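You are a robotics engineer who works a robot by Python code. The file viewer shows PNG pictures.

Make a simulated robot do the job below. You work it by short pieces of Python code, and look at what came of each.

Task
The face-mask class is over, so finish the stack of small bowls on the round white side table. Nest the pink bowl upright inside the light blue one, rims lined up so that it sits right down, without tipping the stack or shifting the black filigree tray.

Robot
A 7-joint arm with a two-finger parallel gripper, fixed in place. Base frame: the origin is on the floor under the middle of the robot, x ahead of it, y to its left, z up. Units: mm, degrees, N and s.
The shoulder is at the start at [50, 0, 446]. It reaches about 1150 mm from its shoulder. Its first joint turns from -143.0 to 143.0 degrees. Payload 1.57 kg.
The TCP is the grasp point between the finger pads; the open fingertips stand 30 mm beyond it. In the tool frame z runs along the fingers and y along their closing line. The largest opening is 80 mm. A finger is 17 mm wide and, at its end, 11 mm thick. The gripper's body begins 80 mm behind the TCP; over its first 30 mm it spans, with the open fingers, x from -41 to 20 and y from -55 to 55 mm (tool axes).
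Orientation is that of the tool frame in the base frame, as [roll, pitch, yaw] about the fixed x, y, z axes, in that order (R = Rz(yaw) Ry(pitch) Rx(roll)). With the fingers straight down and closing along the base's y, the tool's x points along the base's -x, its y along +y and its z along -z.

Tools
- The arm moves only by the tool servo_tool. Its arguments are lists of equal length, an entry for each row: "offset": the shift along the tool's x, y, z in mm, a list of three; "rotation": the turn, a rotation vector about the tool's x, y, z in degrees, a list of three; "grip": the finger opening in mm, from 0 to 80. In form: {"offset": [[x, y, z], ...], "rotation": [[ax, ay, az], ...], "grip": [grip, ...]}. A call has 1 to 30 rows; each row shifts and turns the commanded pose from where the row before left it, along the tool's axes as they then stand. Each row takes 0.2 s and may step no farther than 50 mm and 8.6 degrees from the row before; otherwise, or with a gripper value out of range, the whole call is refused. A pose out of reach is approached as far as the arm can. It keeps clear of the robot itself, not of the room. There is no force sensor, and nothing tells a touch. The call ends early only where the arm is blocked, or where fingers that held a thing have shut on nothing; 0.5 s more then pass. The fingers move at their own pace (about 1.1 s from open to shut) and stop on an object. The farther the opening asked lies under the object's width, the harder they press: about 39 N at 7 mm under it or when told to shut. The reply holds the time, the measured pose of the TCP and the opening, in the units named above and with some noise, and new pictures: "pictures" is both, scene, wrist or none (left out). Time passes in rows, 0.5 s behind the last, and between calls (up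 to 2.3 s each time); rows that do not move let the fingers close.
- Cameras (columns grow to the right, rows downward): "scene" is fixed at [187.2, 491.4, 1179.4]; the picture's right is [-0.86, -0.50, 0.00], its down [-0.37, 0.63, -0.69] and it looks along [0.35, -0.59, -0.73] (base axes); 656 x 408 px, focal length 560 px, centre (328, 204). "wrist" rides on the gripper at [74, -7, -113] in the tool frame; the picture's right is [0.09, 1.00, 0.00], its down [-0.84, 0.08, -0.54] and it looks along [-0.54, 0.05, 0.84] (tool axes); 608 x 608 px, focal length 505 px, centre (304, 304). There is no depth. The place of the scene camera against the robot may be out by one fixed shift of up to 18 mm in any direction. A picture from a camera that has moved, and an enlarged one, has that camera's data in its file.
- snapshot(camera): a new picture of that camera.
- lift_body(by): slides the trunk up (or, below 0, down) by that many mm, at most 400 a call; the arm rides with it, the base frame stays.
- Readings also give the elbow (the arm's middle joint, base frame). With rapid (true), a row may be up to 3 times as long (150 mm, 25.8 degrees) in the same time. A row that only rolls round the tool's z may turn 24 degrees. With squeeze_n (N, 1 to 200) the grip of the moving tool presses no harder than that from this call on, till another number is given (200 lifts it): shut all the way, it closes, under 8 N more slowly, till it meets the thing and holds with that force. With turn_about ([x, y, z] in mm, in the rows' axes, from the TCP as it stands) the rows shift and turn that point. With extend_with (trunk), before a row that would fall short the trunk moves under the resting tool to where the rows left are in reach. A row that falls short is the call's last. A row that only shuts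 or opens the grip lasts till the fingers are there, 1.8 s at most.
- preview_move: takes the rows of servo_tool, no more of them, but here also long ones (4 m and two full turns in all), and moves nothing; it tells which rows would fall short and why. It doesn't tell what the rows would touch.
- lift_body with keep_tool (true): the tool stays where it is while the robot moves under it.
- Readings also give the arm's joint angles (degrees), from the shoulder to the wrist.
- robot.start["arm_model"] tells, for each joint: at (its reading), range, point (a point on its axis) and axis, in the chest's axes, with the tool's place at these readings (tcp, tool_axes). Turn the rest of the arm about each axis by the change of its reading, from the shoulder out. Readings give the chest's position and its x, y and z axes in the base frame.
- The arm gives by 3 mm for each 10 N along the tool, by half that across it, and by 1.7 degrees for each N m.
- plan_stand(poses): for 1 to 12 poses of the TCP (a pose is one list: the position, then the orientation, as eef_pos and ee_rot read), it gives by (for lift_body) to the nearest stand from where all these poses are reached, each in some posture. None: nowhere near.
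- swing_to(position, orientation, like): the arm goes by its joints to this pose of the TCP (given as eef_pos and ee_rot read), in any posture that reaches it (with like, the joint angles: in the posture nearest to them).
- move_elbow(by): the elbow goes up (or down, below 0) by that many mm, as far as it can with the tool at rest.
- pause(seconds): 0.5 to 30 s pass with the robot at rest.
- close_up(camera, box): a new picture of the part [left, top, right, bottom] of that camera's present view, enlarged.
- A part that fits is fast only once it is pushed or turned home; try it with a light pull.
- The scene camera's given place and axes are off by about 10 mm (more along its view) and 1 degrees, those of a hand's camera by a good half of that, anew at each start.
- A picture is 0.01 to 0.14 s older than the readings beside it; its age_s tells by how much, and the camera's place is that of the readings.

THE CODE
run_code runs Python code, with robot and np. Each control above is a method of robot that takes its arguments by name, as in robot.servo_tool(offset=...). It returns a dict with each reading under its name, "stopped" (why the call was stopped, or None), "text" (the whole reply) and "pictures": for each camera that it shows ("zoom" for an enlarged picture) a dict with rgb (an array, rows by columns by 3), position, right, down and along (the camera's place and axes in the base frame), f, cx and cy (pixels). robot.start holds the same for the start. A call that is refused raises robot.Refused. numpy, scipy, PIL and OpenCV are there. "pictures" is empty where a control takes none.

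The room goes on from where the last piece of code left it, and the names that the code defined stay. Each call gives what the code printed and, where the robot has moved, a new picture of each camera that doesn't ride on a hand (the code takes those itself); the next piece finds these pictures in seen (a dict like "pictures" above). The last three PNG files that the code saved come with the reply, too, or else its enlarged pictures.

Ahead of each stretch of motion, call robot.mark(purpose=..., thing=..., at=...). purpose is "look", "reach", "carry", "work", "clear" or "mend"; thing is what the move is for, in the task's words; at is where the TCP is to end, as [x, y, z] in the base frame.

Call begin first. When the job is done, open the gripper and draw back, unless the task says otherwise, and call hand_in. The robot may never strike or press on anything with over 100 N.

Request:
begin()

```text
The code runs in /workdir/runs/start0.
t: 0.0
eef_pos: [488.0, 128.1, 790.9]
ee_rot: [-179.9, -0.1, 180.0]
opening: 80.3
joint angles: [-9.6, 4.9, -3.4, 13.8, 7.0, 36.7, 13.7]
elbow: [258.4, 70.2, 1038.0]
trunk travel left (down, up): [-166.0, 44.0]
chest position: [0.8, 0.1, 530.4]
chest axes: [[1.0, 0.0, -0.0012], [0.0, 1.0, -0.0015], [0.0012, 0.0015, 1.0]]
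at 0 s; pictures: scene
```

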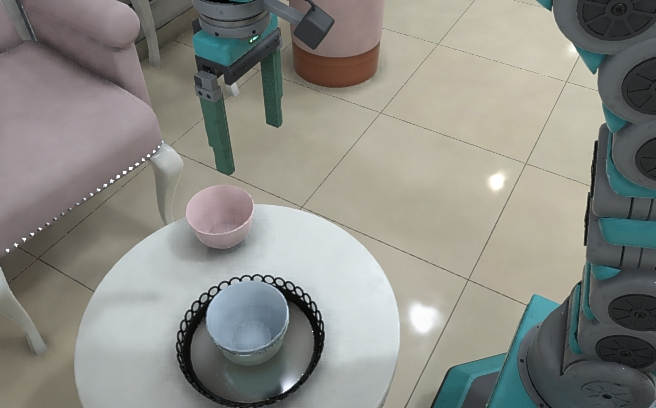

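```python
from PIL import Image
print(robot.start.keys())
print(robot.start['text'])
print(robot.start['arm_model'])
s=robot.snapshot(camera='scene'); w=robot.snapshot(camera='wrist')
S0=s['pictures']['scene']; W0=w['pictures']['wrist']
for p in (S0,W0): print({k:v for k,v in p.items() if k!='rgb'})
Image.fromarray(W0['rgb']).save('w0.png')
z=robot.close_up(camera='scene',box=[170,170,280,260]); Zp=z['pictures']['zoom']
print({k:v for k,v in Zp.items() if k!='rgb'},Zp['rgb'].shape)
Image.fromarray(Zp['rgb']).save('zp.png')
z=robot.close_up(camera='scene',box=[170,265,335,408]); Zb=z['pictures']['zoom']
print({k:v for k,v in Zb.items() if k!='rgb'},Zb['rgb'].shape)
Image.fromarray(Zb['rgb']).save('zb.png')
```

```text
dict_keys(['stopped', 'text', 't', 'eef_pos', 'ee_rot', 'opening', 'joint angles', 'elbow', 'trunk travel left (down, up)', 'chest position', 'chest axes', 'pictures', 'arm_model'])
t: 0.0
eef_pos: [488.0, 128.1, 790.9]
ee_rot: [-179.9, -0.1, 180.0]
opening: 80.3
joint angles: [-9.6, 4.9, -3.4, 13.8, 7.0, 36.7, 13.7]
elbow: [258.4, 70.2, 1038.0]
trunk travel left (down, up): [-166.0, 44.0]
chest position: [0.8, 0.1, 530.4]
chest axes: [[1.0, 0.0, -0.0012], [0.0, 1.0, -0.0015], [0.0012, 0.0015, 1.0]]
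{'at': [-9.59, 4.86, -3.38, 13.79, 6.98, 36.67, 13.74], 'range': [[-141.0, 141.0], [-24.0, 37.0], [-36.0, 36.0], [-17.0, 37.0], [-164.0, 164.0], [-39.0, 39.0], [-172.0, 172.0]], 'point': [[49.5, -0.7, -84.7], [67.2, 2.0, 143.0], [102.1, 12.0, 282.2], [254.3, 68.4, 507.3], [320.0, 84.4, 532.1], [486.5, 125.1, 475.6], [486.6, 125.2, 415.6]], 'axis': [[0.0012, 0.0015, -1.0], [-0.5, 2.958, 0.0039], [1.909, 0.3233, -0.5012], [-0.7784, 3.8976, -0.4503], [0.9125, 0.2219, 0.3435], [-0.7106, 2.9146, 0.0048], [0.0011, 0.0019, -1.0]], 'slides': [False, False, False, False, False, False, False], 'tcp': [486.7, 125.5, 260.6], 'tool_axes': [[-1.0, 0.0007, -0.0011], [0.0007, 1.0, 0.0019], [0.0011, 0.0019, -1.0]]}
{'position': array([ 187.2,  491.4, 1179.4]), 'right': array([-0.8644, -0.5029,  0.    ]), 'down': array([-0.3653,  0.628 , -0.6872]), 'along': array([ 0.3456, -0.594 , -0.7265]), 'f': 560.5, 'cx': 328.0, 'cy': 204.0, 'age_s': 0.073}
{'position': array([413.9, 120.9, 903.8]), 'right': array([-9.090e-02,  9.958e-01, -7.000e-04]), 'down': array([0.837 , 0.0768, 0.5418]), 'along': array([ 0.5397,  0.0486, -0.8405]), 'f': 505.2, 'cx': 304.0, 'cy': 304.0, 'age_s': 0.036}
{'position': array([ 187.2,  491.4, 1179.4]), 'right': array([-0.8644, -0.5029,  0.    ]), 'down': array([-0.3653,  0.628 , -0.6872]), 'along': array([ 0.3456, -0.594 , -0.7265]), 'f': 2540.9, 'cx': 794.9, 'cy': 154.1, 'age_s': 0.073} (408, 656, 3)
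{'position': array([ 187.2,  491.4, 1179.4]), 'right': array([-0.8644, -0.5029,  0.    ]), 'down': array([-0.3653,  0.628 , -0.6872]), 'along': array([ 0.3456, -0.594 , -0.7265]), 'f': 1599.1, 'cx': 543.4, 'cy': -174.0, 'age_s': 0.073} (408, 656, 3)
at 0 s; pictures: w0.png, zp.png, zb.png
```

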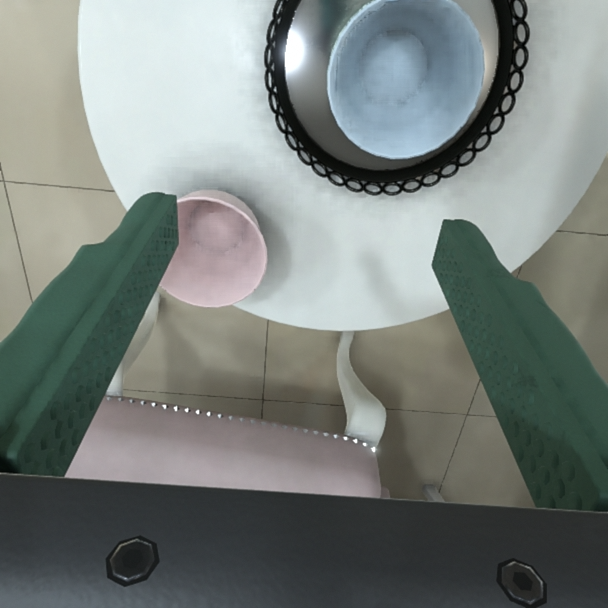

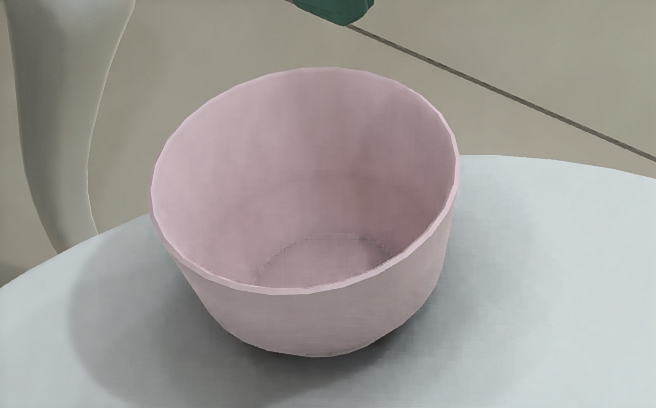

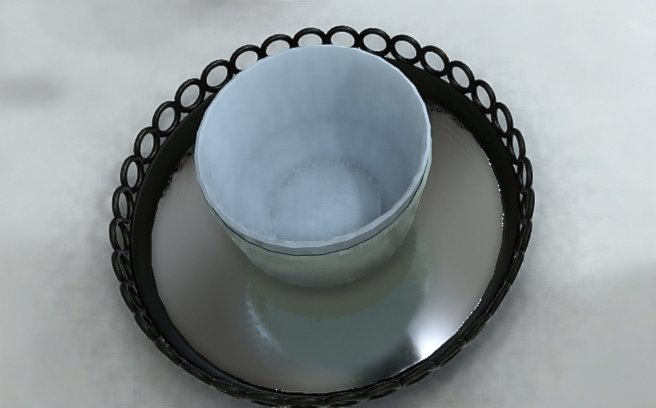

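```python
def cu(cam,box,name):
    z=robot.close_up(camera=cam,box=box)['pictures']['zoom']
    Image.fromarray(z['rgb']).save(name)
    print(name,{k:v for k,v in z.items() if k in('f','cx','cy')},z['rgb'].shape)
    return z
Wp=cu('wrist',[140,175,285,320],'wp.png')
Wb=cu('wrist',[315,0,495,180],'wb.png')
Zb2=cu('scene',[180,272,320,372],'zb2.png')
```

```text
wp.png {'f': 2118.5, 'cx': 687.7, 'cy': 540.9} (608, 608, 3)
wb.png {'f': 1706.6, 'cx': -37.2, 'cy': 1026.8} (608, 608, 3)
zb2.png {'f': 2286.8, 'cx': 646.2, 'cy': -277.4} (408, 656, 3)
at 0 s; pictures: wp.png, wb.png, zb2.png
```

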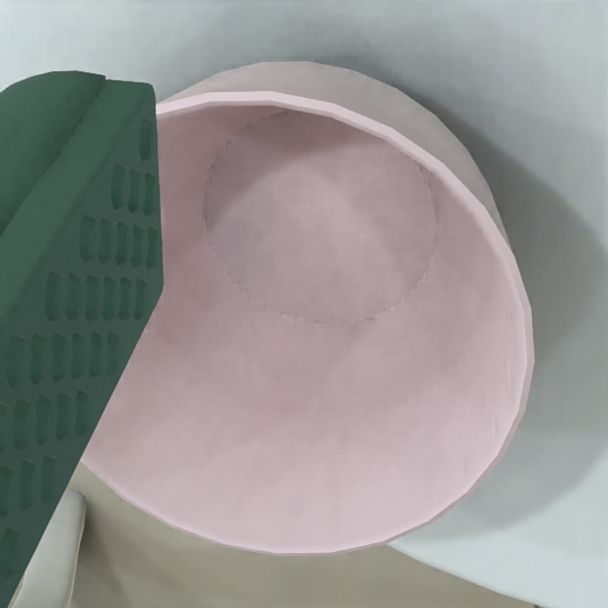

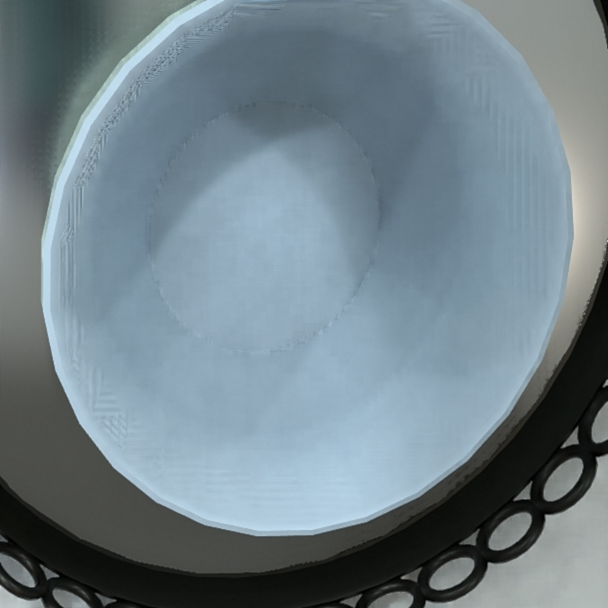

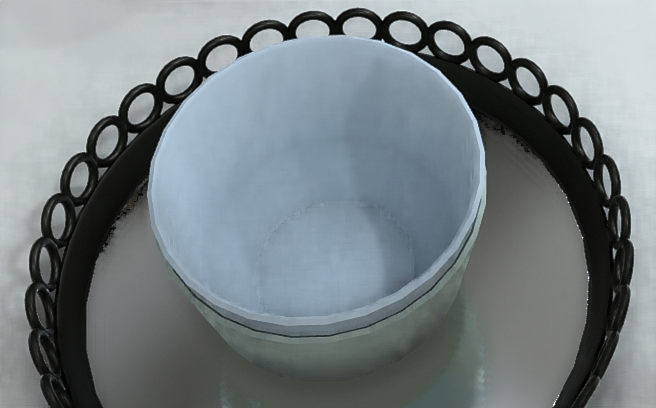

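```python
import cv2
from scipy.optimize import least_squares
def ray(p,uv):
    uv=np.atleast_2d(np.array(uv,float))
    d=p['along'][None]+((uv[:,:1]-p['cx'])/p['f'])*p['right'][None]+((uv[:,1:]-p['cy'])/p['f'])*p['down'][None]
    return d
def bp(p,uv,z):
    d=ray(p,uv); t=(z-p['position'][2])/d[:,2]
    return p['position'][None]+d*t[:,None]
def proj(p,X):
    d=np.atleast_2d(X)-p['position']; a=d@p['along']
    return np.c_[p['cx']+p['f']*(d@p['right'])/a,p['cy']+p['f']*(d@p['down'])/a]
def ell(P):
    P=P[:,:2]; m=P.mean(0); Q=P-m
    A=np.c_[Q[:,0]**2,Q[:,0]*Q[:,1],Q[:,1]**2,Q]
    c=np.linalg.lstsq(A,np.ones(len(Q)),rcond=None)[0]
    M=np.array([[c[0],c[1]/2],[c[1]/2,c[2]]]); cen=-0.5*np.linalg.solve(M,c[3:])
    k=1+cen@M@cen; w,v=np.linalg.eigh(M/k)
    r=np.sqrt(np.einsum('ij,jk,ik->i',Q-cen,M/k,Q-cen))
    return dict(c=(cen+m).round(1),ax=(1/np.sqrt(w)).round(1),ang=round(np.degrees(np.arctan2(v[1,0],v[0,0]))%180,1),rms=round(np.std(r)/np.sqrt(w.mean()),2))
pS=[(151,195),(155,168),(168,138),(196,108),(233,86),(280,72),(330,67),(370,71),(411,87),(440,112),(456,140),(460,170),(455,195),(443,222),(415,249),(385,272),(348,286),(305,293),(262,293),(225,286),(190,268),(165,243),(153,217)]
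pW=[(160,103),(210,92),(272,91),(330,102),(388,126),(440,160),(484,205),(515,255),(531,308),(534,360),(525,412),(503,461),(468,502),(422,531),(367,549),(305,556),(243,551),(183,533),(128,503),(85,468)]
bS=[(148,195),(152,160),(166,125),(194,90),(232,62),(280,43),(335,35),(385,41),(428,61),(461,90),(480,128),(486,170),(481,205),(462,245),(430,280),(388,305),(340,319),(295,322),(250,315),(208,295),(175,265),(155,230)]
bW=[(190,5),(128,55),(80,120),(51,190),(42,260),(46,330),(75,410),(112,468),(155,503),(205,526),(260,536),(320,534),(385,518),(450,483),(506,427),(548,358),(570,280),(574,215),(565,150),(540,85),(505,35),(465,3)]
for z in range(480,620,10):
    print(z,'pink',ell(bp(Zp,pS,z)),ell(bp(Wp,pW,z)))
for z in range(480,620,10):
    print(z,'blue',ell(bp(Zb2,bS,z)),ell(bp(Wb,bW,z)))
```

```text
480 pink {'c': array([673.2,  21.7]), 'ax': array([58.7, 57.8]), 'ang': np.float64(140.2), 'rms': np.float64(0.38)} {'c': array([640.9,  48.3]), 'ax': array([58.7, 58.3]), 'ang': np.float64(49.9), 'rms': np.float64(0.23)}
490 pink {'c': array([666.2,  28.4]), 'ax': array([57.9, 57. ]), 'ang': np.float64(140.2), 'rms': np.float64(0.37)} {'c': array([635.5,  50. ]), 'ax': array([57.3, 56.9]), 'ang': np.float64(49.9), 'rms': np.float64(0.22)}
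500 pink {'c': array([659.3,  35.1]), 'ax': array([57. , 56.2]), 'ang': np.float64(140.2), 'rms': np.float64(0.37)} {'c': array([630.1,  51.8]), 'ax': array([56. , 55.6]), 'ang': np.float64(49.9), 'rms': np.float64(0.22)}
510 pink {'c': array([652.3,  41.8]), 'ax': array([56.2, 55.3]), 'ang': np.float64(140.2), 'rms': np.float64(0.36)} {'c': array([624.8,  53.5]), 'ax': array([54.6, 54.2]), 'ang': np.float64(49.9), 'rms': np.float64(0.21)}
520 pink {'c': array([645.4,  48.5]), 'ax': array([55.3, 54.5]), 'ang': np.float64(140.2), 'rms': np.float64(0.36)} {'c': array([619.4,  55.2]), 'ax': array([53.2, 52.8]), 'ang': np.float64(49.9), 'rms': np.float64(0.21)}
530 pink {'c': array([638.4,  55.2]), 'ax': array([54.5, 53.7]), 'ang': np.float64(140.2), 'rms': np.float64(0.35)} {'c': array([614.1,  56.9]), 'ax': array([51.8, 51.4]), 'ang': np.float64(49.9), 'rms': np.float64(0.2)}
540 pink {'c': array([631.5,  62. ]), 'ax': array([53.7, 52.9]), 'ang': np.float64(140.2), 'rms': np.float64(0.34)} {'c': array([608.7,  58.6]), 'ax': array([50.4, 50.1]), 'ang': np.float64(49.9), 'rms': np.float64(0.19)}
550 pink {'c': array([624.5,  68.7]), 'ax': array([52.8, 52. ]), 'ang': np.float64(140.2), 'rms': np.float64(0.34)} {'c': array([603.4,  60.3]), 'ax': array([49. , 48.7]), 'ang': np.float64(49.9), 'rms': np.float64(0.19)}
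560 pink {'c': array([617.6,  75.4]), 'ax': array([52. , 51.2]), 'ang': np.float64(140.2), 'rms': np.float64(0.33)} {'c': array([598.,  62.]), 'ax': array([47.6, 47.3]), 'ang': np.float64(49.9), 'rms': np.float64(0.18)}
570 pink {'c': array([610.6,  82.1]), 'ax': array([51.1, 50.4]), 'ang': np.float64(140.2), 'rms': np.float64(0.33)} {'c': array([592.7,  63.7]), 'ax': array([46.3, 45.9]), 'ang': np.float64(49.9), 'rms': np.float64(0.18)}
580 pink {'c': array([603.7,  88.8]), 'ax': array([50.3, 49.5]), 'ang': np.float64(140.2), 'rms': np.float64(0.32)} {'c': array([587.3,  65.5]), 'ax': array([44.9, 44.5]), 'ang': np.float64(49.9), 'rms': np.float64(0.17)}
590 pink {'c': array([596.7,  95.5]), 'ax': array([49.5, 48.7]), 'ang': np.float64(140.2), 'rms': np.float64(0.32)} {'c': array([582. ,  67.2]), 'ax': array([43.5, 43.2]), 'ang': np.float64(49.9), 'rms': np.float64(0.17)}
600 pink {'c': array([589.8, 102.3]), 'ax': array([48.6, 47.9]), 'ang': np.float64(140.2), 'rms': np.float64(0.31)} {'c': array([576.6,  68.9]), 'ax': array([42.1, 41.8]), 'ang': np.float64(49.9), 'rms': np.float64(0.16)}
610 pink {'c': array([582.8, 109. ]), 'ax': array([47.8, 47.1]), 'ang': np.float64(140.2), 'rms': np.float64(0.31)} {'c': array([571.2,  70.6]), 'ax': array([40.7, 40.4]), 'ang': np.float64(49.9), 'rms': np.float64(0.16)}
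480 blue {'c': array([510.1, 167.7]), 'ax': array([60.1, 59. ]), 'ang': np.float64(7.9), 'rms': np.float64(0.29)} {'c': array([473.8, 205.3]), 'ax': array([61.7, 60.4]), 'ang': np.float64(52.3), 'rms': np.float64(0.32)}
490 blue {'c': array([505.4, 172.3]), 'ax': array([59.2, 58.2]), 'ang': np.float64(7.9), 'rms': np.float64(0.29)} {'c': array([472.4, 203.3]), 'ax': array([60.3, 59. ]), 'ang': np.float64(52.3), 'rms': np.float64(0.31)}
500 blue {'c': array([500.8, 176.9]), 'ax': array([58.3, 57.3]), 'ang': np.float64(7.9), 'rms': np.float64(0.28)} {'c': array([471. , 201.4]), 'ax': array([58.8, 57.6]), 'ang': np.float64(52.3), 'rms': np.float64(0.3)}
510 blue {'c': array([496.2, 181.6]), 'ax': array([57.5, 56.5]), 'ang': np.float64(7.9), 'rms': np.float64(0.28)} {'c': array([469.6, 199.4]), 'ax': array([57.4, 56.2]), 'ang': np.float64(52.3), 'rms': np.float64(0.29)}
520 blue {'c': array([491.6, 186.2]), 'ax': array([56.6, 55.6]), 'ang': np.float64(7.9), 'rms': np.float64(0.27)} {'c': array([468.2, 197.4]), 'ax': array([55.9, 54.7]), 'ang': np.float64(52.3), 'rms': np.float64(0.29)}
530 blue {'c': array([487. , 190.8]), 'ax': array([55.8, 54.8]), 'ang': np.float64(7.9), 'rms': np.float64(0.27)} {'c': array([466.8, 195.4]), 'ax': array([54.5, 53.3]), 'ang': np.float64(52.3), 'rms': np.float64(0.28)}
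540 blue {'c': array([482.4, 195.5]), 'ax': array([54.9, 54. ]), 'ang': np.float64(7.9), 'rms': np.float64(0.26)} {'c': array([465.4, 193.4]), 'ax': array([53. , 51.9]), 'ang': np.float64(52.3), 'rms': np.float64(0.27)}
550 blue {'c': array([477.7, 200.1]), 'ax': array([54. , 53.1]), 'ang': np.float64(7.9), 'rms': np.float64(0.26)} {'c': array([463.9, 191.4]), 'ax': array([51.5, 50.4]), 'ang': np.float64(52.3), 'rms': np.float64(0.26)}
560 blue {'c': array([473.1, 204.7]), 'ax': array([53.2, 52.3]), 'ang': np.float64(7.9), 'rms': np.float64(0.26)} {'c': array([462.5, 189.4]), 'ax': array([50.1, 49. ]), 'ang': np.float64(52.3), 'rms': np.float64(0.26)}
570 blue {'c': array([468.5, 209.3]), 'ax': array([52.3, 51.4]), 'ang': np.float64(7.9), 'rms': np.float64(0.25)} {'c': array([461.1, 187.4]), 'ax': array([48.6, 47.6]), 'ang': np.float64(52.3), 'rms': np.float64(0.25)}
580 blue {'c': array([463.9, 214. ]), 'ax': array([51.5, 50.6]), 'ang': np.float64(7.9), 'rms': np.float64(0.25)} {'c': array([459.7, 185.4]), 'ax': array([47.2, 46.2]), 'ang': np.float64(52.3), 'rms': np.float64(0.24)}
590 blue {'c': array([459.3, 218.6]), 'ax': array([50.6, 49.7]), 'ang': np.float64(7.9), 'rms': np.float64(0.24)} {'c': array([458.3, 183.4]), 'ax': array([45.7, 44.7]), 'ang': np.float64(52.3), 'rms': np.float64(0.23)}
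600 blue {'c': array([454.7, 223.2]), 'ax': array([49.8, 48.9]), 'ang': np.float64(7.9), 'rms': np.float64(0.24)} {'c': array([456.9, 181.4]), 'ax': array([44.3, 43.3]), 'ang': np.float64(52.3), 'rms': np.float64(0.23)}
610 blue {'c': array([450. , 227.8]), 'ax': array([48.9, 48. ]), 'ang': np.float64(7.9), 'rms': np.float64(0.24)} {'c': array([455.5, 179.4]), 'ax': array([42.8, 41.9]), 'ang': np.float64(52.3), 'rms': np.float64(0.22)}
at 0 s; pictures: none, as the robot has not moved
```

```python
from scipy.spatial.transform import Rotation as Rot
FL=cu('wrist',[100,175,210,285],'fl.png')
FR=cu('wrist',[410,195,520,305],'fr.png')
FS=cu('scene',[160,40,330,190],'fs.png')
r0=robot.start
R0=Rot.from_euler('xyz',r0['ee_rot'],degrees=True).as_matrix(); T0=np.array(r0['eef_pos'])
for sy in(-1,1):
    pts=np.array([[x,sy*y,30] for x in(-8.5,8.5) for y in(40,51)])
    X=pts@R0.T+T0
    print(pts,proj(FL if sy<0 else FR,X).round(),proj(FS,X).round())
print(w['text'])
```

```text
fl.png {'f': 2792.6, 'cx': 1127.6, 'cy': 713.0} (608, 608, 3)
fr.png {'f': 2792.6, 'cx': -585.9, 'cy': 602.5} (608, 608, 3)
fs.png {'f': 1524.5, 'cx': 553.8, 'cy': 446.1} (408, 656, 3)
[[ -8.5 -40.   30. ]
 [ -8.5 -51.   30. ]
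 [  8.5 -40.   30. ]
 [  8.5 -51.   30. ]] [[440. 528.]
 [250. 513.]
 [427. 258.]
 [225. 242.]] [[403. 262.]
 [417. 247.]
 [436. 275.]
 [450. 260.]]
[[-8.5 40.  30. ]
 [-8.5 51.  30. ]
 [ 8.5 40.  30. ]
 [ 8.5 51.  30. ]] [[ 75. 523.]
 [256. 537.]
 [141. 267.]
 [332. 283.]] [[289. 374.]
 [272. 391.]
 [324. 389.]
 [307. 407.]]
taken
at 0 s; pictures: fl.png, fr.png, fs.png
```

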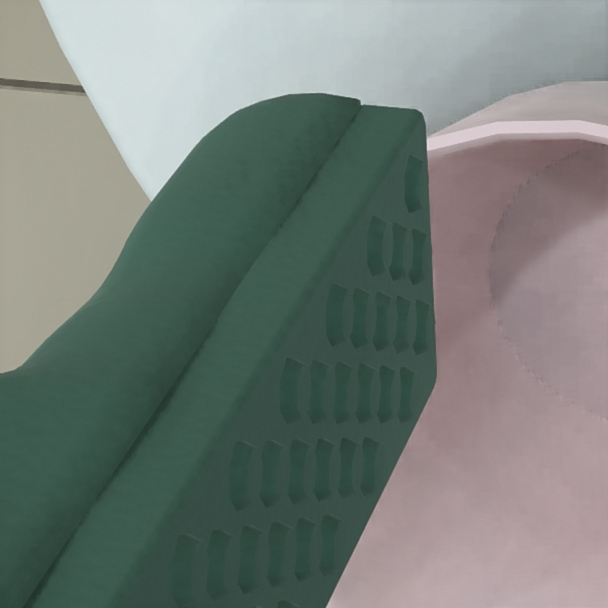

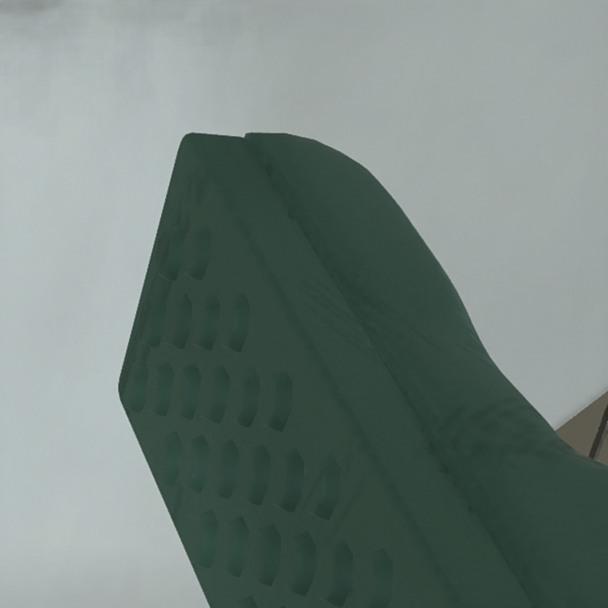

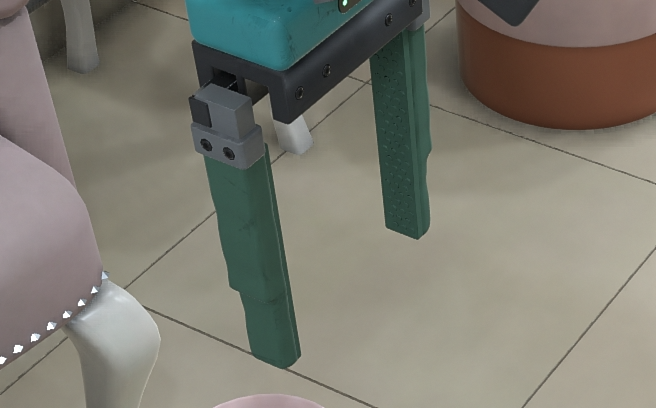

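```python
def pose(r): return np.array(r['eef_pos'],float),Rot.from_euler('xyz',r['ee_rot'],degrees=True).as_matrix()
def cs(p,e):
    q=dict(p); Rr=Rot.from_rotvec(np.radians(e[3:6])).as_matrix()
    q['position']=p['position']+e[:3]
    for k in('right','down','along'): q[k]=Rr@p[k]
    return q
Cw_tool=R0.T@np.c_[W0['right'],W0['down'],W0['along']]; Pw_tool=R0.T@(W0['position']-T0)
def toolpose_from_cam(p):
    C=np.c_[p['right'],p['down'],p['along']]; R=C@np.linalg.inv(Cw_tool)
    return p['position']-R@Pw_tool,R
def cw(p,e):
    T,R=toolpose_from_cam(p)
    return cs(p,np.r_[R@e[:3],R@e[3:6]])
def circ_res(p,uv,c,r):
    P=bp(p,uv,c[2]); return np.hypot(P[:,0]-c[0],P[:,1]-c[1])-r
tabW=[(82,0),(78,50),(82,105),(95,150),(113,190),(250,312),(300,326),(345,330),(400,325),(440,313),(525,262),(565,222),(600,170)]
tabS=[(75,360),(80,325),(96,287),(125,255),(160,230),(270,204),(310,211),(345,230),(375,260),(394,297),(400,335),(396,370)]
h=40.15
def res(x):
    es,ew=x[:6],x[6:12]; pc,pr,bc,br=x[12:15],x[15],x[16:19],x[19]; tc,tr=x[20:23],x[23]
    o=[es[:3]/12,es[3:]/0.8,ew[:3]/5,ew[3:]/0.5]
    f=lambda pts:np.array(pts)@R0.T+T0
    o.append((proj(cw(FL,ew),f([[8.5,-h,30],[-8.5,-h,30]]))-[(424,109),(438,385)]).ravel()/6)
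    o.append((proj(cw(FR,ew),f([[8.5,h,30],[-8.5,h,30]]))-[(184,131),(117,393)]).ravel()/6)
    o.append((proj(cs(FS,es),f([[-8.5,-h,30],[8.5,-h,30],[8.5,h,30]]))-[(386,229),(418,240),(301,357)]).ravel()/2.5)
    o+= [circ_res(cs(Zp,es),pS,pc,pr)/.7,circ_res(cw(Wp,ew),pW,pc,pr)/.5,circ_res(cs(Zb2,es),bS,bc,br)/.7,circ_res(cw(Wb,ew),bW,bc,br)/.5]
    o+= [circ_res(cs(S0,es),tabS,tc,tr)/3,circ_res(cw(W0,ew),tabW,tc,tr)/3]
    return np.concatenate(o)
x0=np.r_[np.zeros(12),620,55,520,54,470,195,530,54,470,200,460,230]
sol=least_squares(res,x0); x=sol.x
sd=np.sqrt(np.diag(np.linalg.inv(sol.jac.T@sol.jac)))
np.set_printoptions(suppress=True,precision=2,linewidth=150)
print(x[:6],x[6:12],x[12:16],x[16:20],x[20:],sep='\n'); print(sd); print(sol.fun)
```

```text
[ -2.81   0.07 -13.36   0.02   0.34  -0.26]
[-9.34  1.1  -0.71  0.56  0.3  -0.04]
[632.24  50.94 510.03  54.28]
[474.84 193.9  523.77  54.57]
[513.72 168.96 444.18 234.35]
[3.72 3.77 5.58 0.26 0.26 0.24 0.7  0.86 0.65 0.26 0.25 0.22 2.9  1.93 4.94 0.69 1.27 1.16 4.31 0.64 2.87 2.22 7.86 3.92]
[-0.23  0.01 -1.11  0.02  0.43 -0.33 -1.87  0.22 -0.14  1.12  0.6  -0.08  0.17 -0.73 -0.01  0.86  0.14 -0.62 -0.39  1.06 -0.56  0.1   0.17  0.87
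  1.    0.04 -1.06 -0.91  0.31  0.87  0.62 -0.46 -0.17  0.58  0.44 -0.28 -0.42 -0.59 -0.61  0.38 -0.73  1.03  0.56 -0.24  0.02  0.67  0.25 -0.11
 -0.48  0.06 -0.03 -0.02  0.01 -0.18  0.05  0.11  0.27 -0.27 -0.61 -0.29  0.57  1.14  0.46 -0.57 -0.88 -0.34  0.02  0.16  0.56  0.42  0.52  0.67
  0.17 -0.42 -1.22 -0.9  -0.23 -0.38  0.09 -0.47 -0.33  0.27  0.7   0.84  0.19 -0.62 -0.89 -0.74 -0.94 -0.68 -0.06  0.66  1.15  1.36  1.21 -0.24
 -0.53 -1.49  0.12  0.08 -0.22 -0.79 -0.62  0.74  2.04  1.64  1.3  -0.11 -0.79 -0.97 -0.74 -0.26 -0.67  0.22  0.41  1.13 -0.02 -0.53  0.37  1.26
  0.05 -0.72 -0.6  -0.13  0.62 -0.65 -0.23  0.42  0.33  0.3  -0.55 -0.68 -0.61 -0.13 -0.13 -0.18  0.03  0.02]
at 0 s; pictures: none, as the robot has not moved
```

```python
es,ew=x[:6],x[6:12]; pc,pr,bc,br=x[12:15],x[15],x[16:19],x[19]
def ringfit(p,uv,c):
    s=least_squares(lambda v:circ_res(p,uv,[c[0],c[1],c[2]-v[0]],v[1]),[40,30]); return s.x,np.std(s.fun)
print('pink floor W',ringfit(cw(Wp,ew),[(205,200),(215,160),(245,125),(212,250),(240,290),(290,316),(340,323),(390,308),(425,270),(438,220),(430,180)],pc))
print('pink floor S',ringfit(cs(Zp,es),[(256,280),(270,258),(300,241),(335,235),(370,241),(390,255)],pc))
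print('blue floor W',ringfit(cw(Wb,ew),[(148,230),(160,170),(200,122),(270,100),(335,116),(372,165),(381,220),(365,285),(320,335),(255,353),(190,333),(155,285)],bc))
print('blue floor S',ringfit(cs(Zb2,es),[(258,275),(265,240),(295,210),(340,200),(385,213),(410,245),(415,270)],bc))
def enh(p,name,sc=1.5):
    g=cv2.cvtColor(p['rgb'],cv2.COLOR_RGB2LAB); g[...,0]=cv2.createCLAHE(4,(4,4)).apply(g[...,0].copy())
    Image.fromarray(cv2.resize(cv2.cvtColor(g,cv2.COLOR_LAB2RGB),None,fx=sc,fy=sc,interpolation=cv2.INTER_CUBIC)).save(name)
def overlay(p,rings,name,sc=2):
    im=cv2.resize(p['rgb'],None,fx=sc,fy=sc,interpolation=cv2.INTER_CUBIC); a=np.linspace(0,2*np.pi,120)
    for c,r in rings:
        uv=proj(p,np.c_[c[0]+r*np.cos(a),c[1]+r*np.sin(a),0*a+c[2]])*sc
        for u in uv: cv2.circle(im,tuple(int(round(k)) for k in u),1,(255,0,0),-1)
    Image.fromarray(im).save(name)
prof=[(0,54.3),(20,50.5),(40,45),(56,28)]
overlay(cs(Zp,es),[(pc-[0,0,d],r) for d,r in prof],'o1.png')
overlay(cw(Wp,ew),[(pc-[0,0,d],r) for d,r in prof],'o2.png',1.5)
enh(Zp,'e1.png',2)
```

```text
pink floor W (array([61.59, 27.32]), np.float64(0.37292016593579613))
pink floor S (array([62.03, 27.46]), np.float64(0.535131879583349))
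blue floor W (array([62.91, 27.84]), np.float64(0.3618069218960919))
blue floor S (array([60.42, 26.82]), np.float64(0.6470294587641768))
at 0 s; pictures: o1.png, o2.png, e1.png
```

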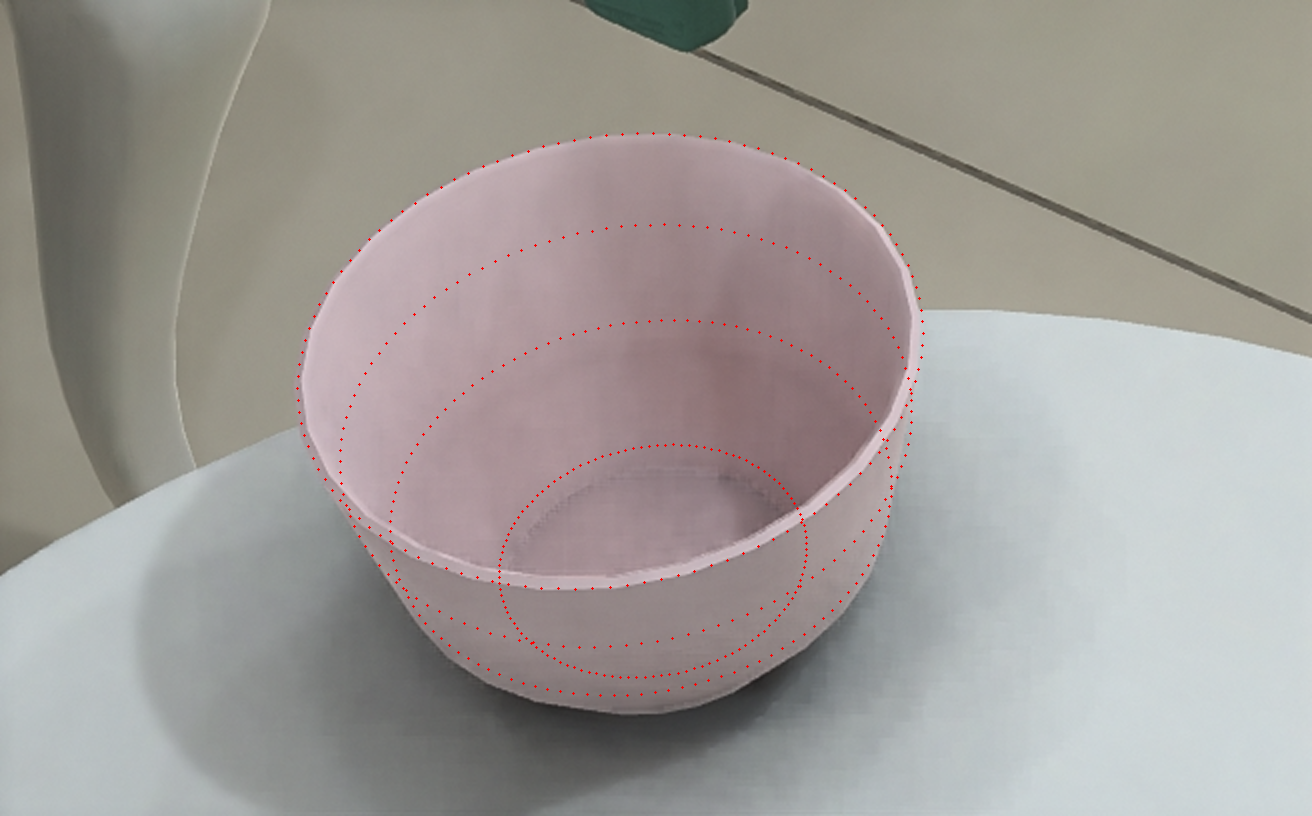

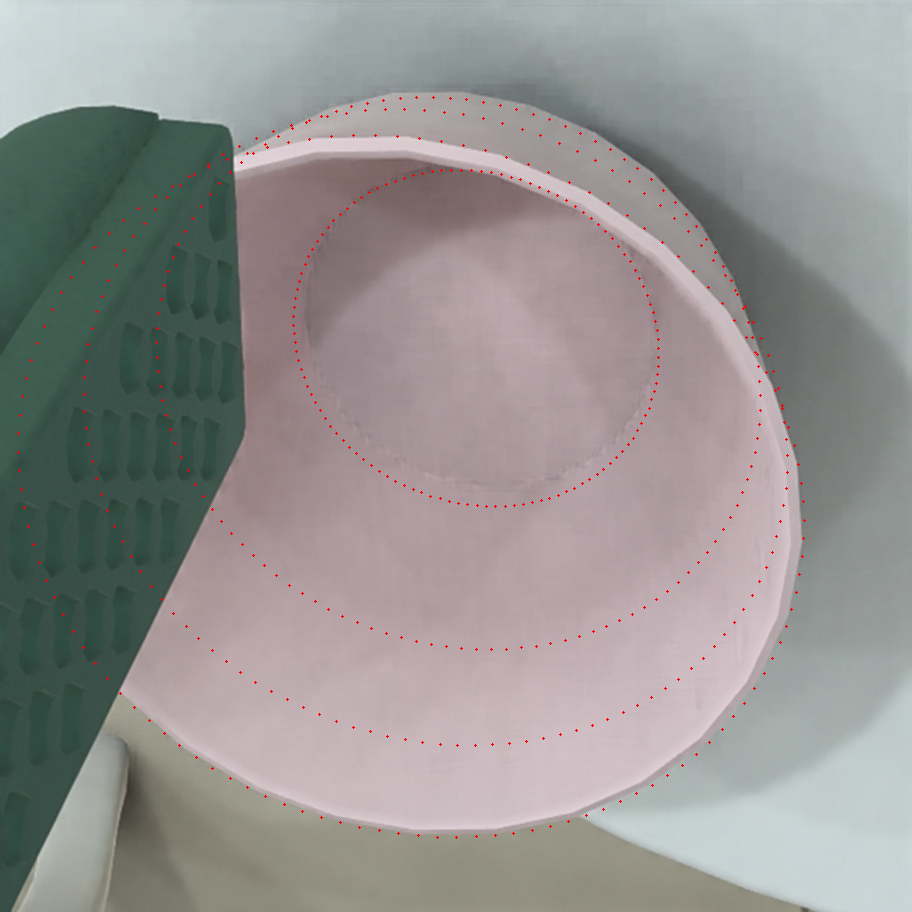

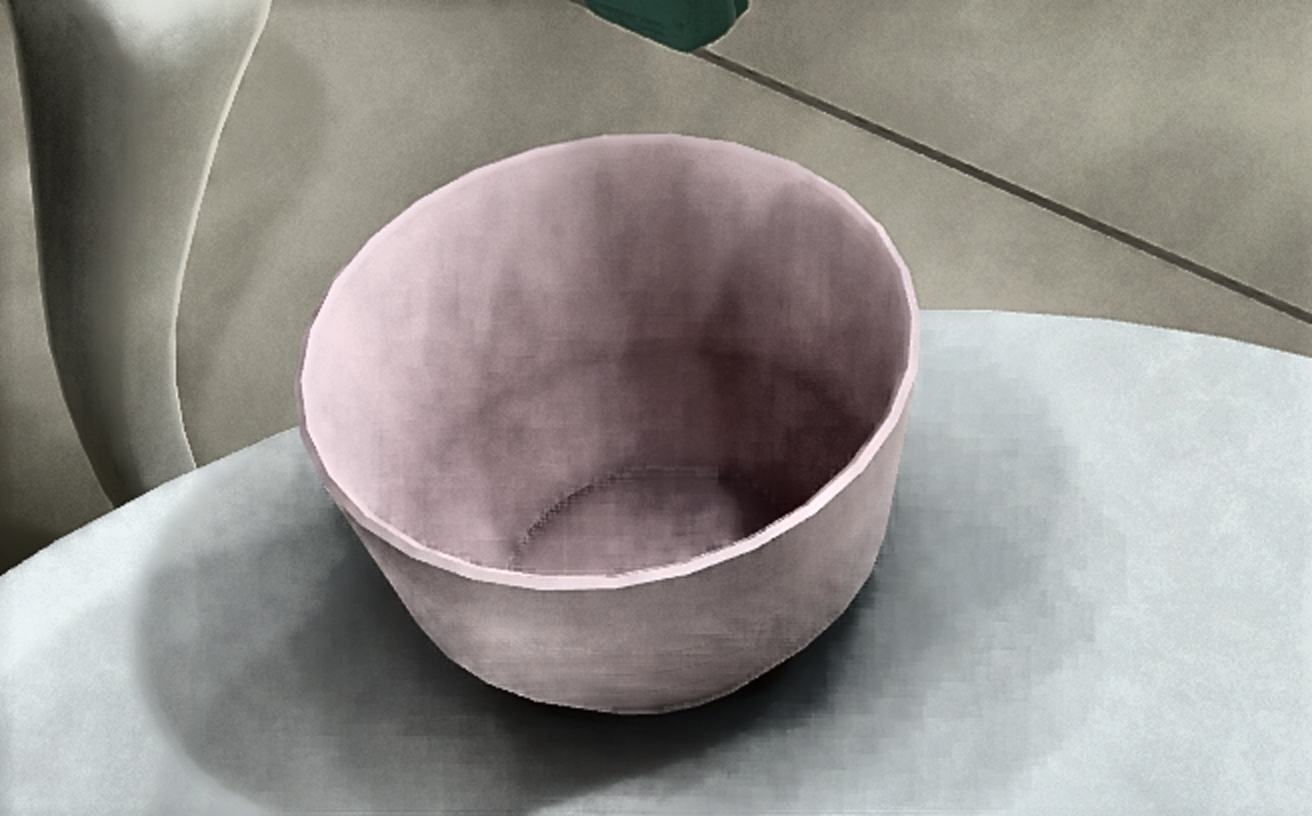

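```python
from scipy.ndimage import map_coordinates,gaussian_filter
def polar(p,c,r0=46,r1=60,dr=0.1,da=0.3):
    a=np.radians(np.arange(0,360,da)); r=np.arange(r0,r1,dr)
    A,Rr=np.meshgrid(a,r)
    uv=proj(p,np.c_[(c[0]+Rr*np.cos(A)).ravel(),(c[1]+Rr*np.sin(A)).ravel(),np.full(A.size,c[2])])-0.5
    return cv2.remap(p['rgb'],uv[:,0].reshape(A.shape).astype('f4'),uv[:,1].reshape(A.shape).astype('f4'),cv2.INTER_CUBIC)
def pstack(L,name):
    im=np.vstack([polar(p,c) for p,c in L]).copy()
    for a in range(0,360,15):
        for k in range(len(L)): cv2.line(im,(int(a/.3),k*140),(int(a/.3),k*140+8),(255,255,0),1)
        if a%30==0: cv2.putText(im,str(a),(int(a/.3)+2,20),0,0.4,(255,255,0))
    Image.fromarray(im).save(name)
pstack([(cs(Zp,es),pc),(cw(Wp,ew),pc),(cs(Zb2,es),bc),(cw(Wb,ew),bc)],'pol.png')
def tool_R(az,tilt):
    # az: direction from bowl centre to the grasp point (deg); tool y points outward
    u=np.array([np.cos(np.radians(az)),np.sin(np.radians(az)),0]); t=np.radians(tilt)
    z=-np.cos(t)*np.array([0,0,1.])-np.sin(t)*u; y=np.cos(t)*u-np.sin(t)*np.array([0,0,1.])
    return np.c_[np.cross(y,z),y,z],u
def grasp_pose(c,az,depth,tilt=13,rm=52.8):
    R,u=tool_R(az,tilt); rim=np.array(c)+rm*u
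    return rim-(30-depth)*R[:,2],R
def eul(R): return Rot.from_matrix(R).as_euler('xyz',degrees=True)
def rows_from(T,R,poses,grips):
    off,rot=[],[]
    for (T1,R1) in poses:
        off.append((R.T@(T1-T)).tolist()); rot.append(np.degrees(Rot.from_matrix(R.T@R1).as_rotvec()).tolist()); T,R=T1,R1
    return dict(offset=off,rotation=rot,grip=[float(g) for g in grips])
for az in(90,60,120):
    G,RG=grasp_pose(pc,az,13); B,RB=grasp_pose(bc+[0,0,14],az,13)
    P=[(G+[0,0,60],RG),(G,RG),(G+[0,0,100],RG),(B+[0,0,75],RB),(B,RB)]
    print(az,G,B,eul(RG)); print(robot.preview_move(**rows_from(T0,R0,P,[40]*5))['text'])
    print(robot.plan_stand(poses=[list(t)+list(eul(r)) for t,r in P])['text'])
```

```text
90 [632.24 107.56 526.59] [474.84 250.52 554.33] [-167.    0. -180.]
every row is in reach
by: 0.0
60 [660.55  99.97 526.59] [503.15 242.93 554.33] [-167.    0.  150.]
every row is in reach
by: 0.0
120 [603.93  99.97 526.59] [446.53 242.93 554.33] [-167.    0. -150.]
every row is in reach
by: 0.0
at 0 s; pictures: scene, pol.png
```

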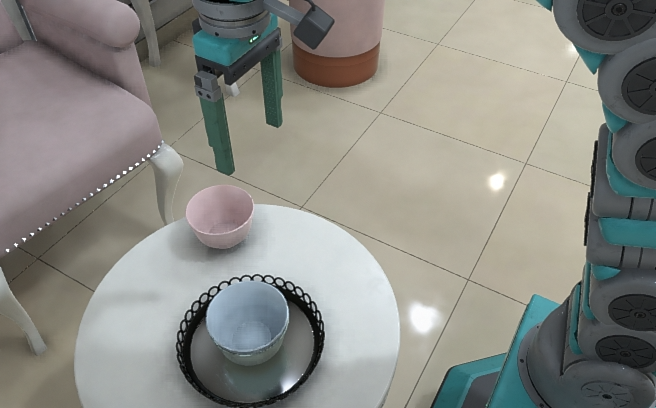

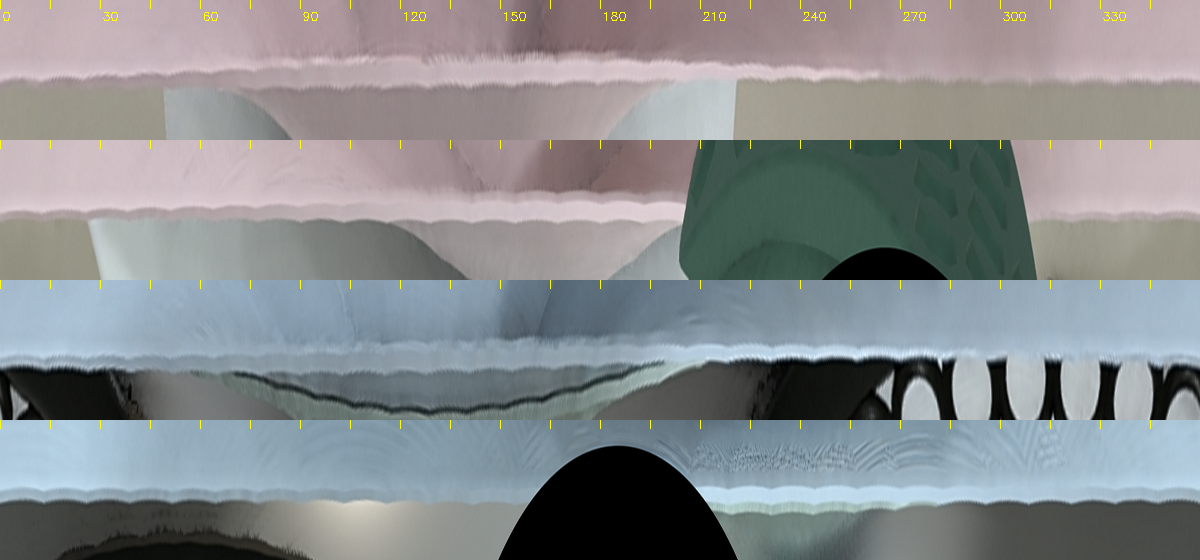

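```python
from scipy.spatial.transform import Slerp
def ease(n): 
    s=np.arange(1,n+1)/n; return 0.5-0.5*np.cos(np.pi*s)
def bez(P,s):
    P=[np.array(p,float) for p in P]
    while len(P)>1: P=[a*(1-s)+b*s for a,b in zip(P,P[1:])]
    return P[0]
def curve(P,Ra,Rb,n):
    ss=np.linspace(0,1,400); X=np.array([bez(P,s) for s in ss]); L=np.r_[0,np.cumsum(np.linalg.norm(np.diff(X,axis=0),axis=1))]
    sl=Slerp([0,1],Rot.from_matrix([Ra,Rb]))
    return [(bez(P,np.interp(e*L[-1],L,ss)),sl(min(1,e)).as_matrix()) for e in ease(n)]
G,RG=grasp_pose(pc,94.5,14)
PG=G-42*RG[:,2]
path=curve([T0,PG-90*RG[:,2],PG],R0,RG,12)
rows=rows_from(T0,R0,path,80-50*ease(12))
print(robot.preview_move(**rows)['text'])
robot.mark(purpose='reach',thing='pink bowl',at=G.tolist())
r1=robot.servo_tool(**rows,pictures='both'); print(r1['text'])
CT,CR=path[-1]; print(CT,eul(CR))
W1=r1['pictures']['wrist']; Image.fromarray(W1['rgb']).resize((1216,1216),Image.BICUBIC).save('w1.png')
```

```text
every row is in reach
t: 3.6
eef_pos: [626.1, 115.5, 566.3]
ee_rot: [-167.0, -0.1, -175.7]
opening: 30.3
joint angles: [-6.3, 12.4, -8.7, 15.4, 1.2, 27.6, 12.2]
elbow: [400.2, 126.0, 909.1]
joints allow a turn about the tool's z of: [160.0, -190.0]
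trunk travel left (down, up): [-166.0, 44.0]
chest position: [0.7, 1.0, 529.5]
chest axes: [[1.0, 0.0, -0.0022], [0.0, 1.0, -0.0018], [0.0022, 0.0018, 1.0]]
[627.07 116.58 566.54] [-167.     0.  -175.5]
at 4 s; pictures: scene, w1.png
```

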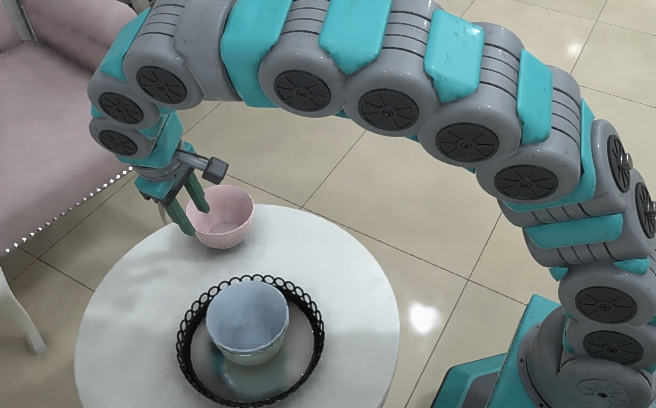

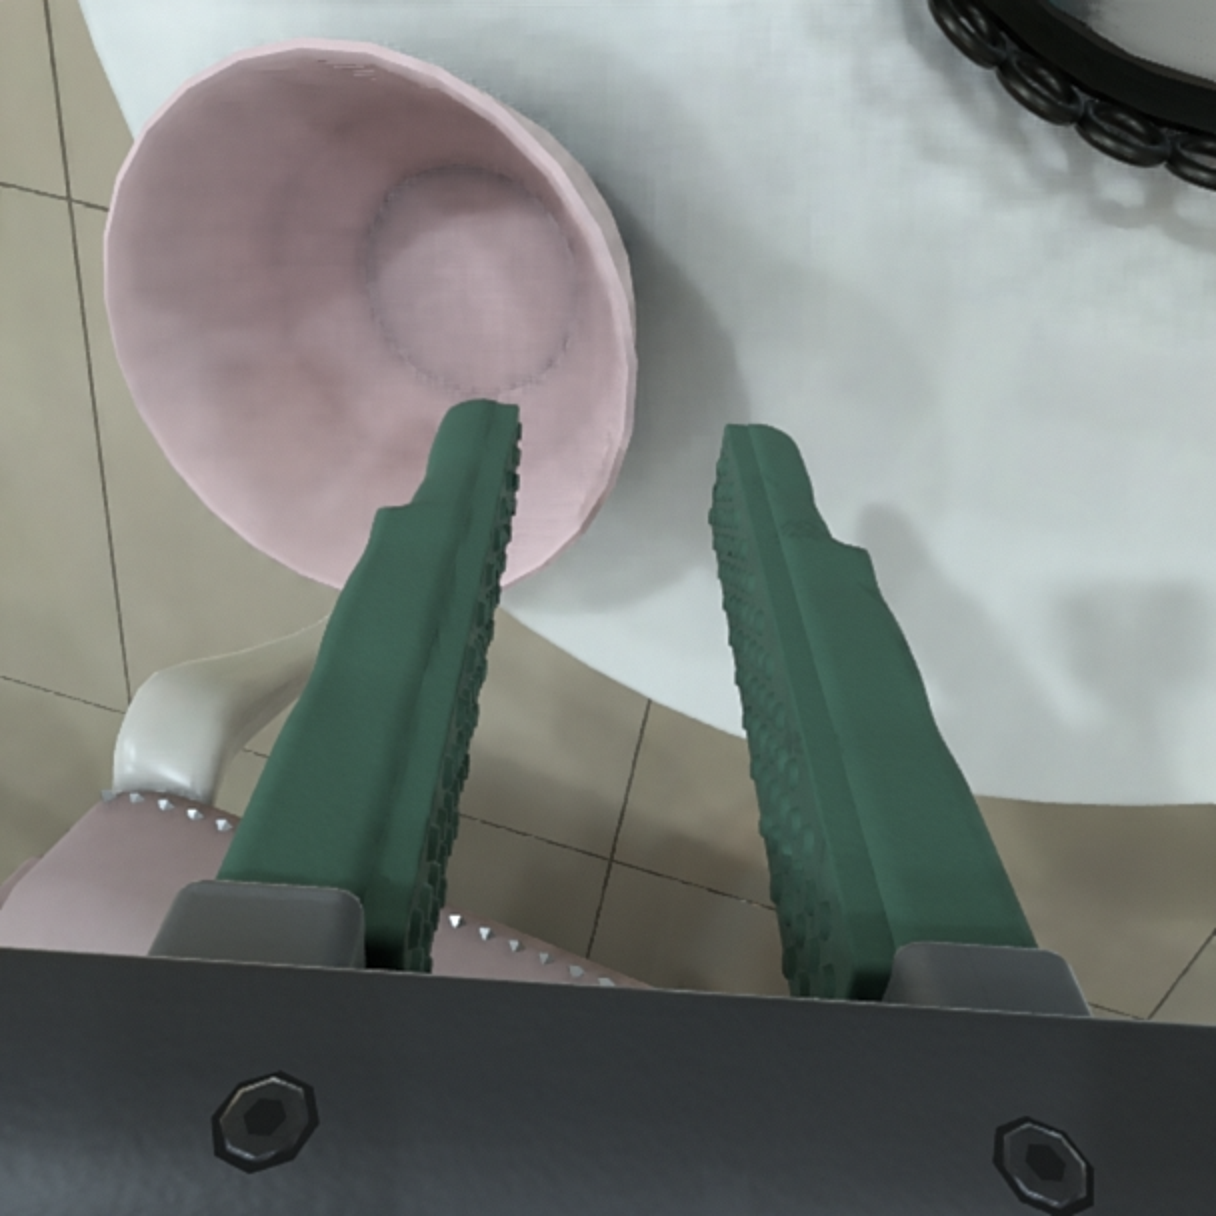

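```python
W1z=cu('wrist',[30,0,340,310],'w1z.png')
F1=cu('wrist',[235,160,395,320],'f1.png')
S1=cu('scene',[155,175,275,255],'s1.png')
overlay(cw(W1z,ew),[(pc,pr),(pc-[0,0,61.8],27.4)],'w1z.png',1.5)
T1,R1=pose(r1); print(toolpose_from_cam(W1z)[0],eul(toolpose_from_cam(W1z)[1]))
pts=np.array([[8.5,-15.15,30],[-8.5,-15.15,30],[8.5,15.15,30],[-8.5,15.15,30]])@R1.T+T1
print(proj(cw(F1,ew),pts),proj(cs(S1,es),pts))
```

```text
w1z.png {'f': 990.9, 'cx': 537.4, 'cy': 596.2} (608, 608, 3)
f1.png {'f': 1919.9, 'cx': 262.2, 'cy': 547.2} (608, 608, 3)
s1.png {'f': 2858.5, 'cx': 904.3, 'cy': 147.9} (408, 656, 3)
[626.07 115.9  567.65] [-166.96   -0.25 -175.67]
[[100.24 151.66]
 [ 90.6  344.08]
 [479.28 186.45]
 [448.51 375.4 ]] [[287.07 210.04]
 [238.87 191.44]
 [232.89 294.12]
 [184.25 274.71]]
at 4 s; pictures: f1.png, s1.png, w1z.png
```

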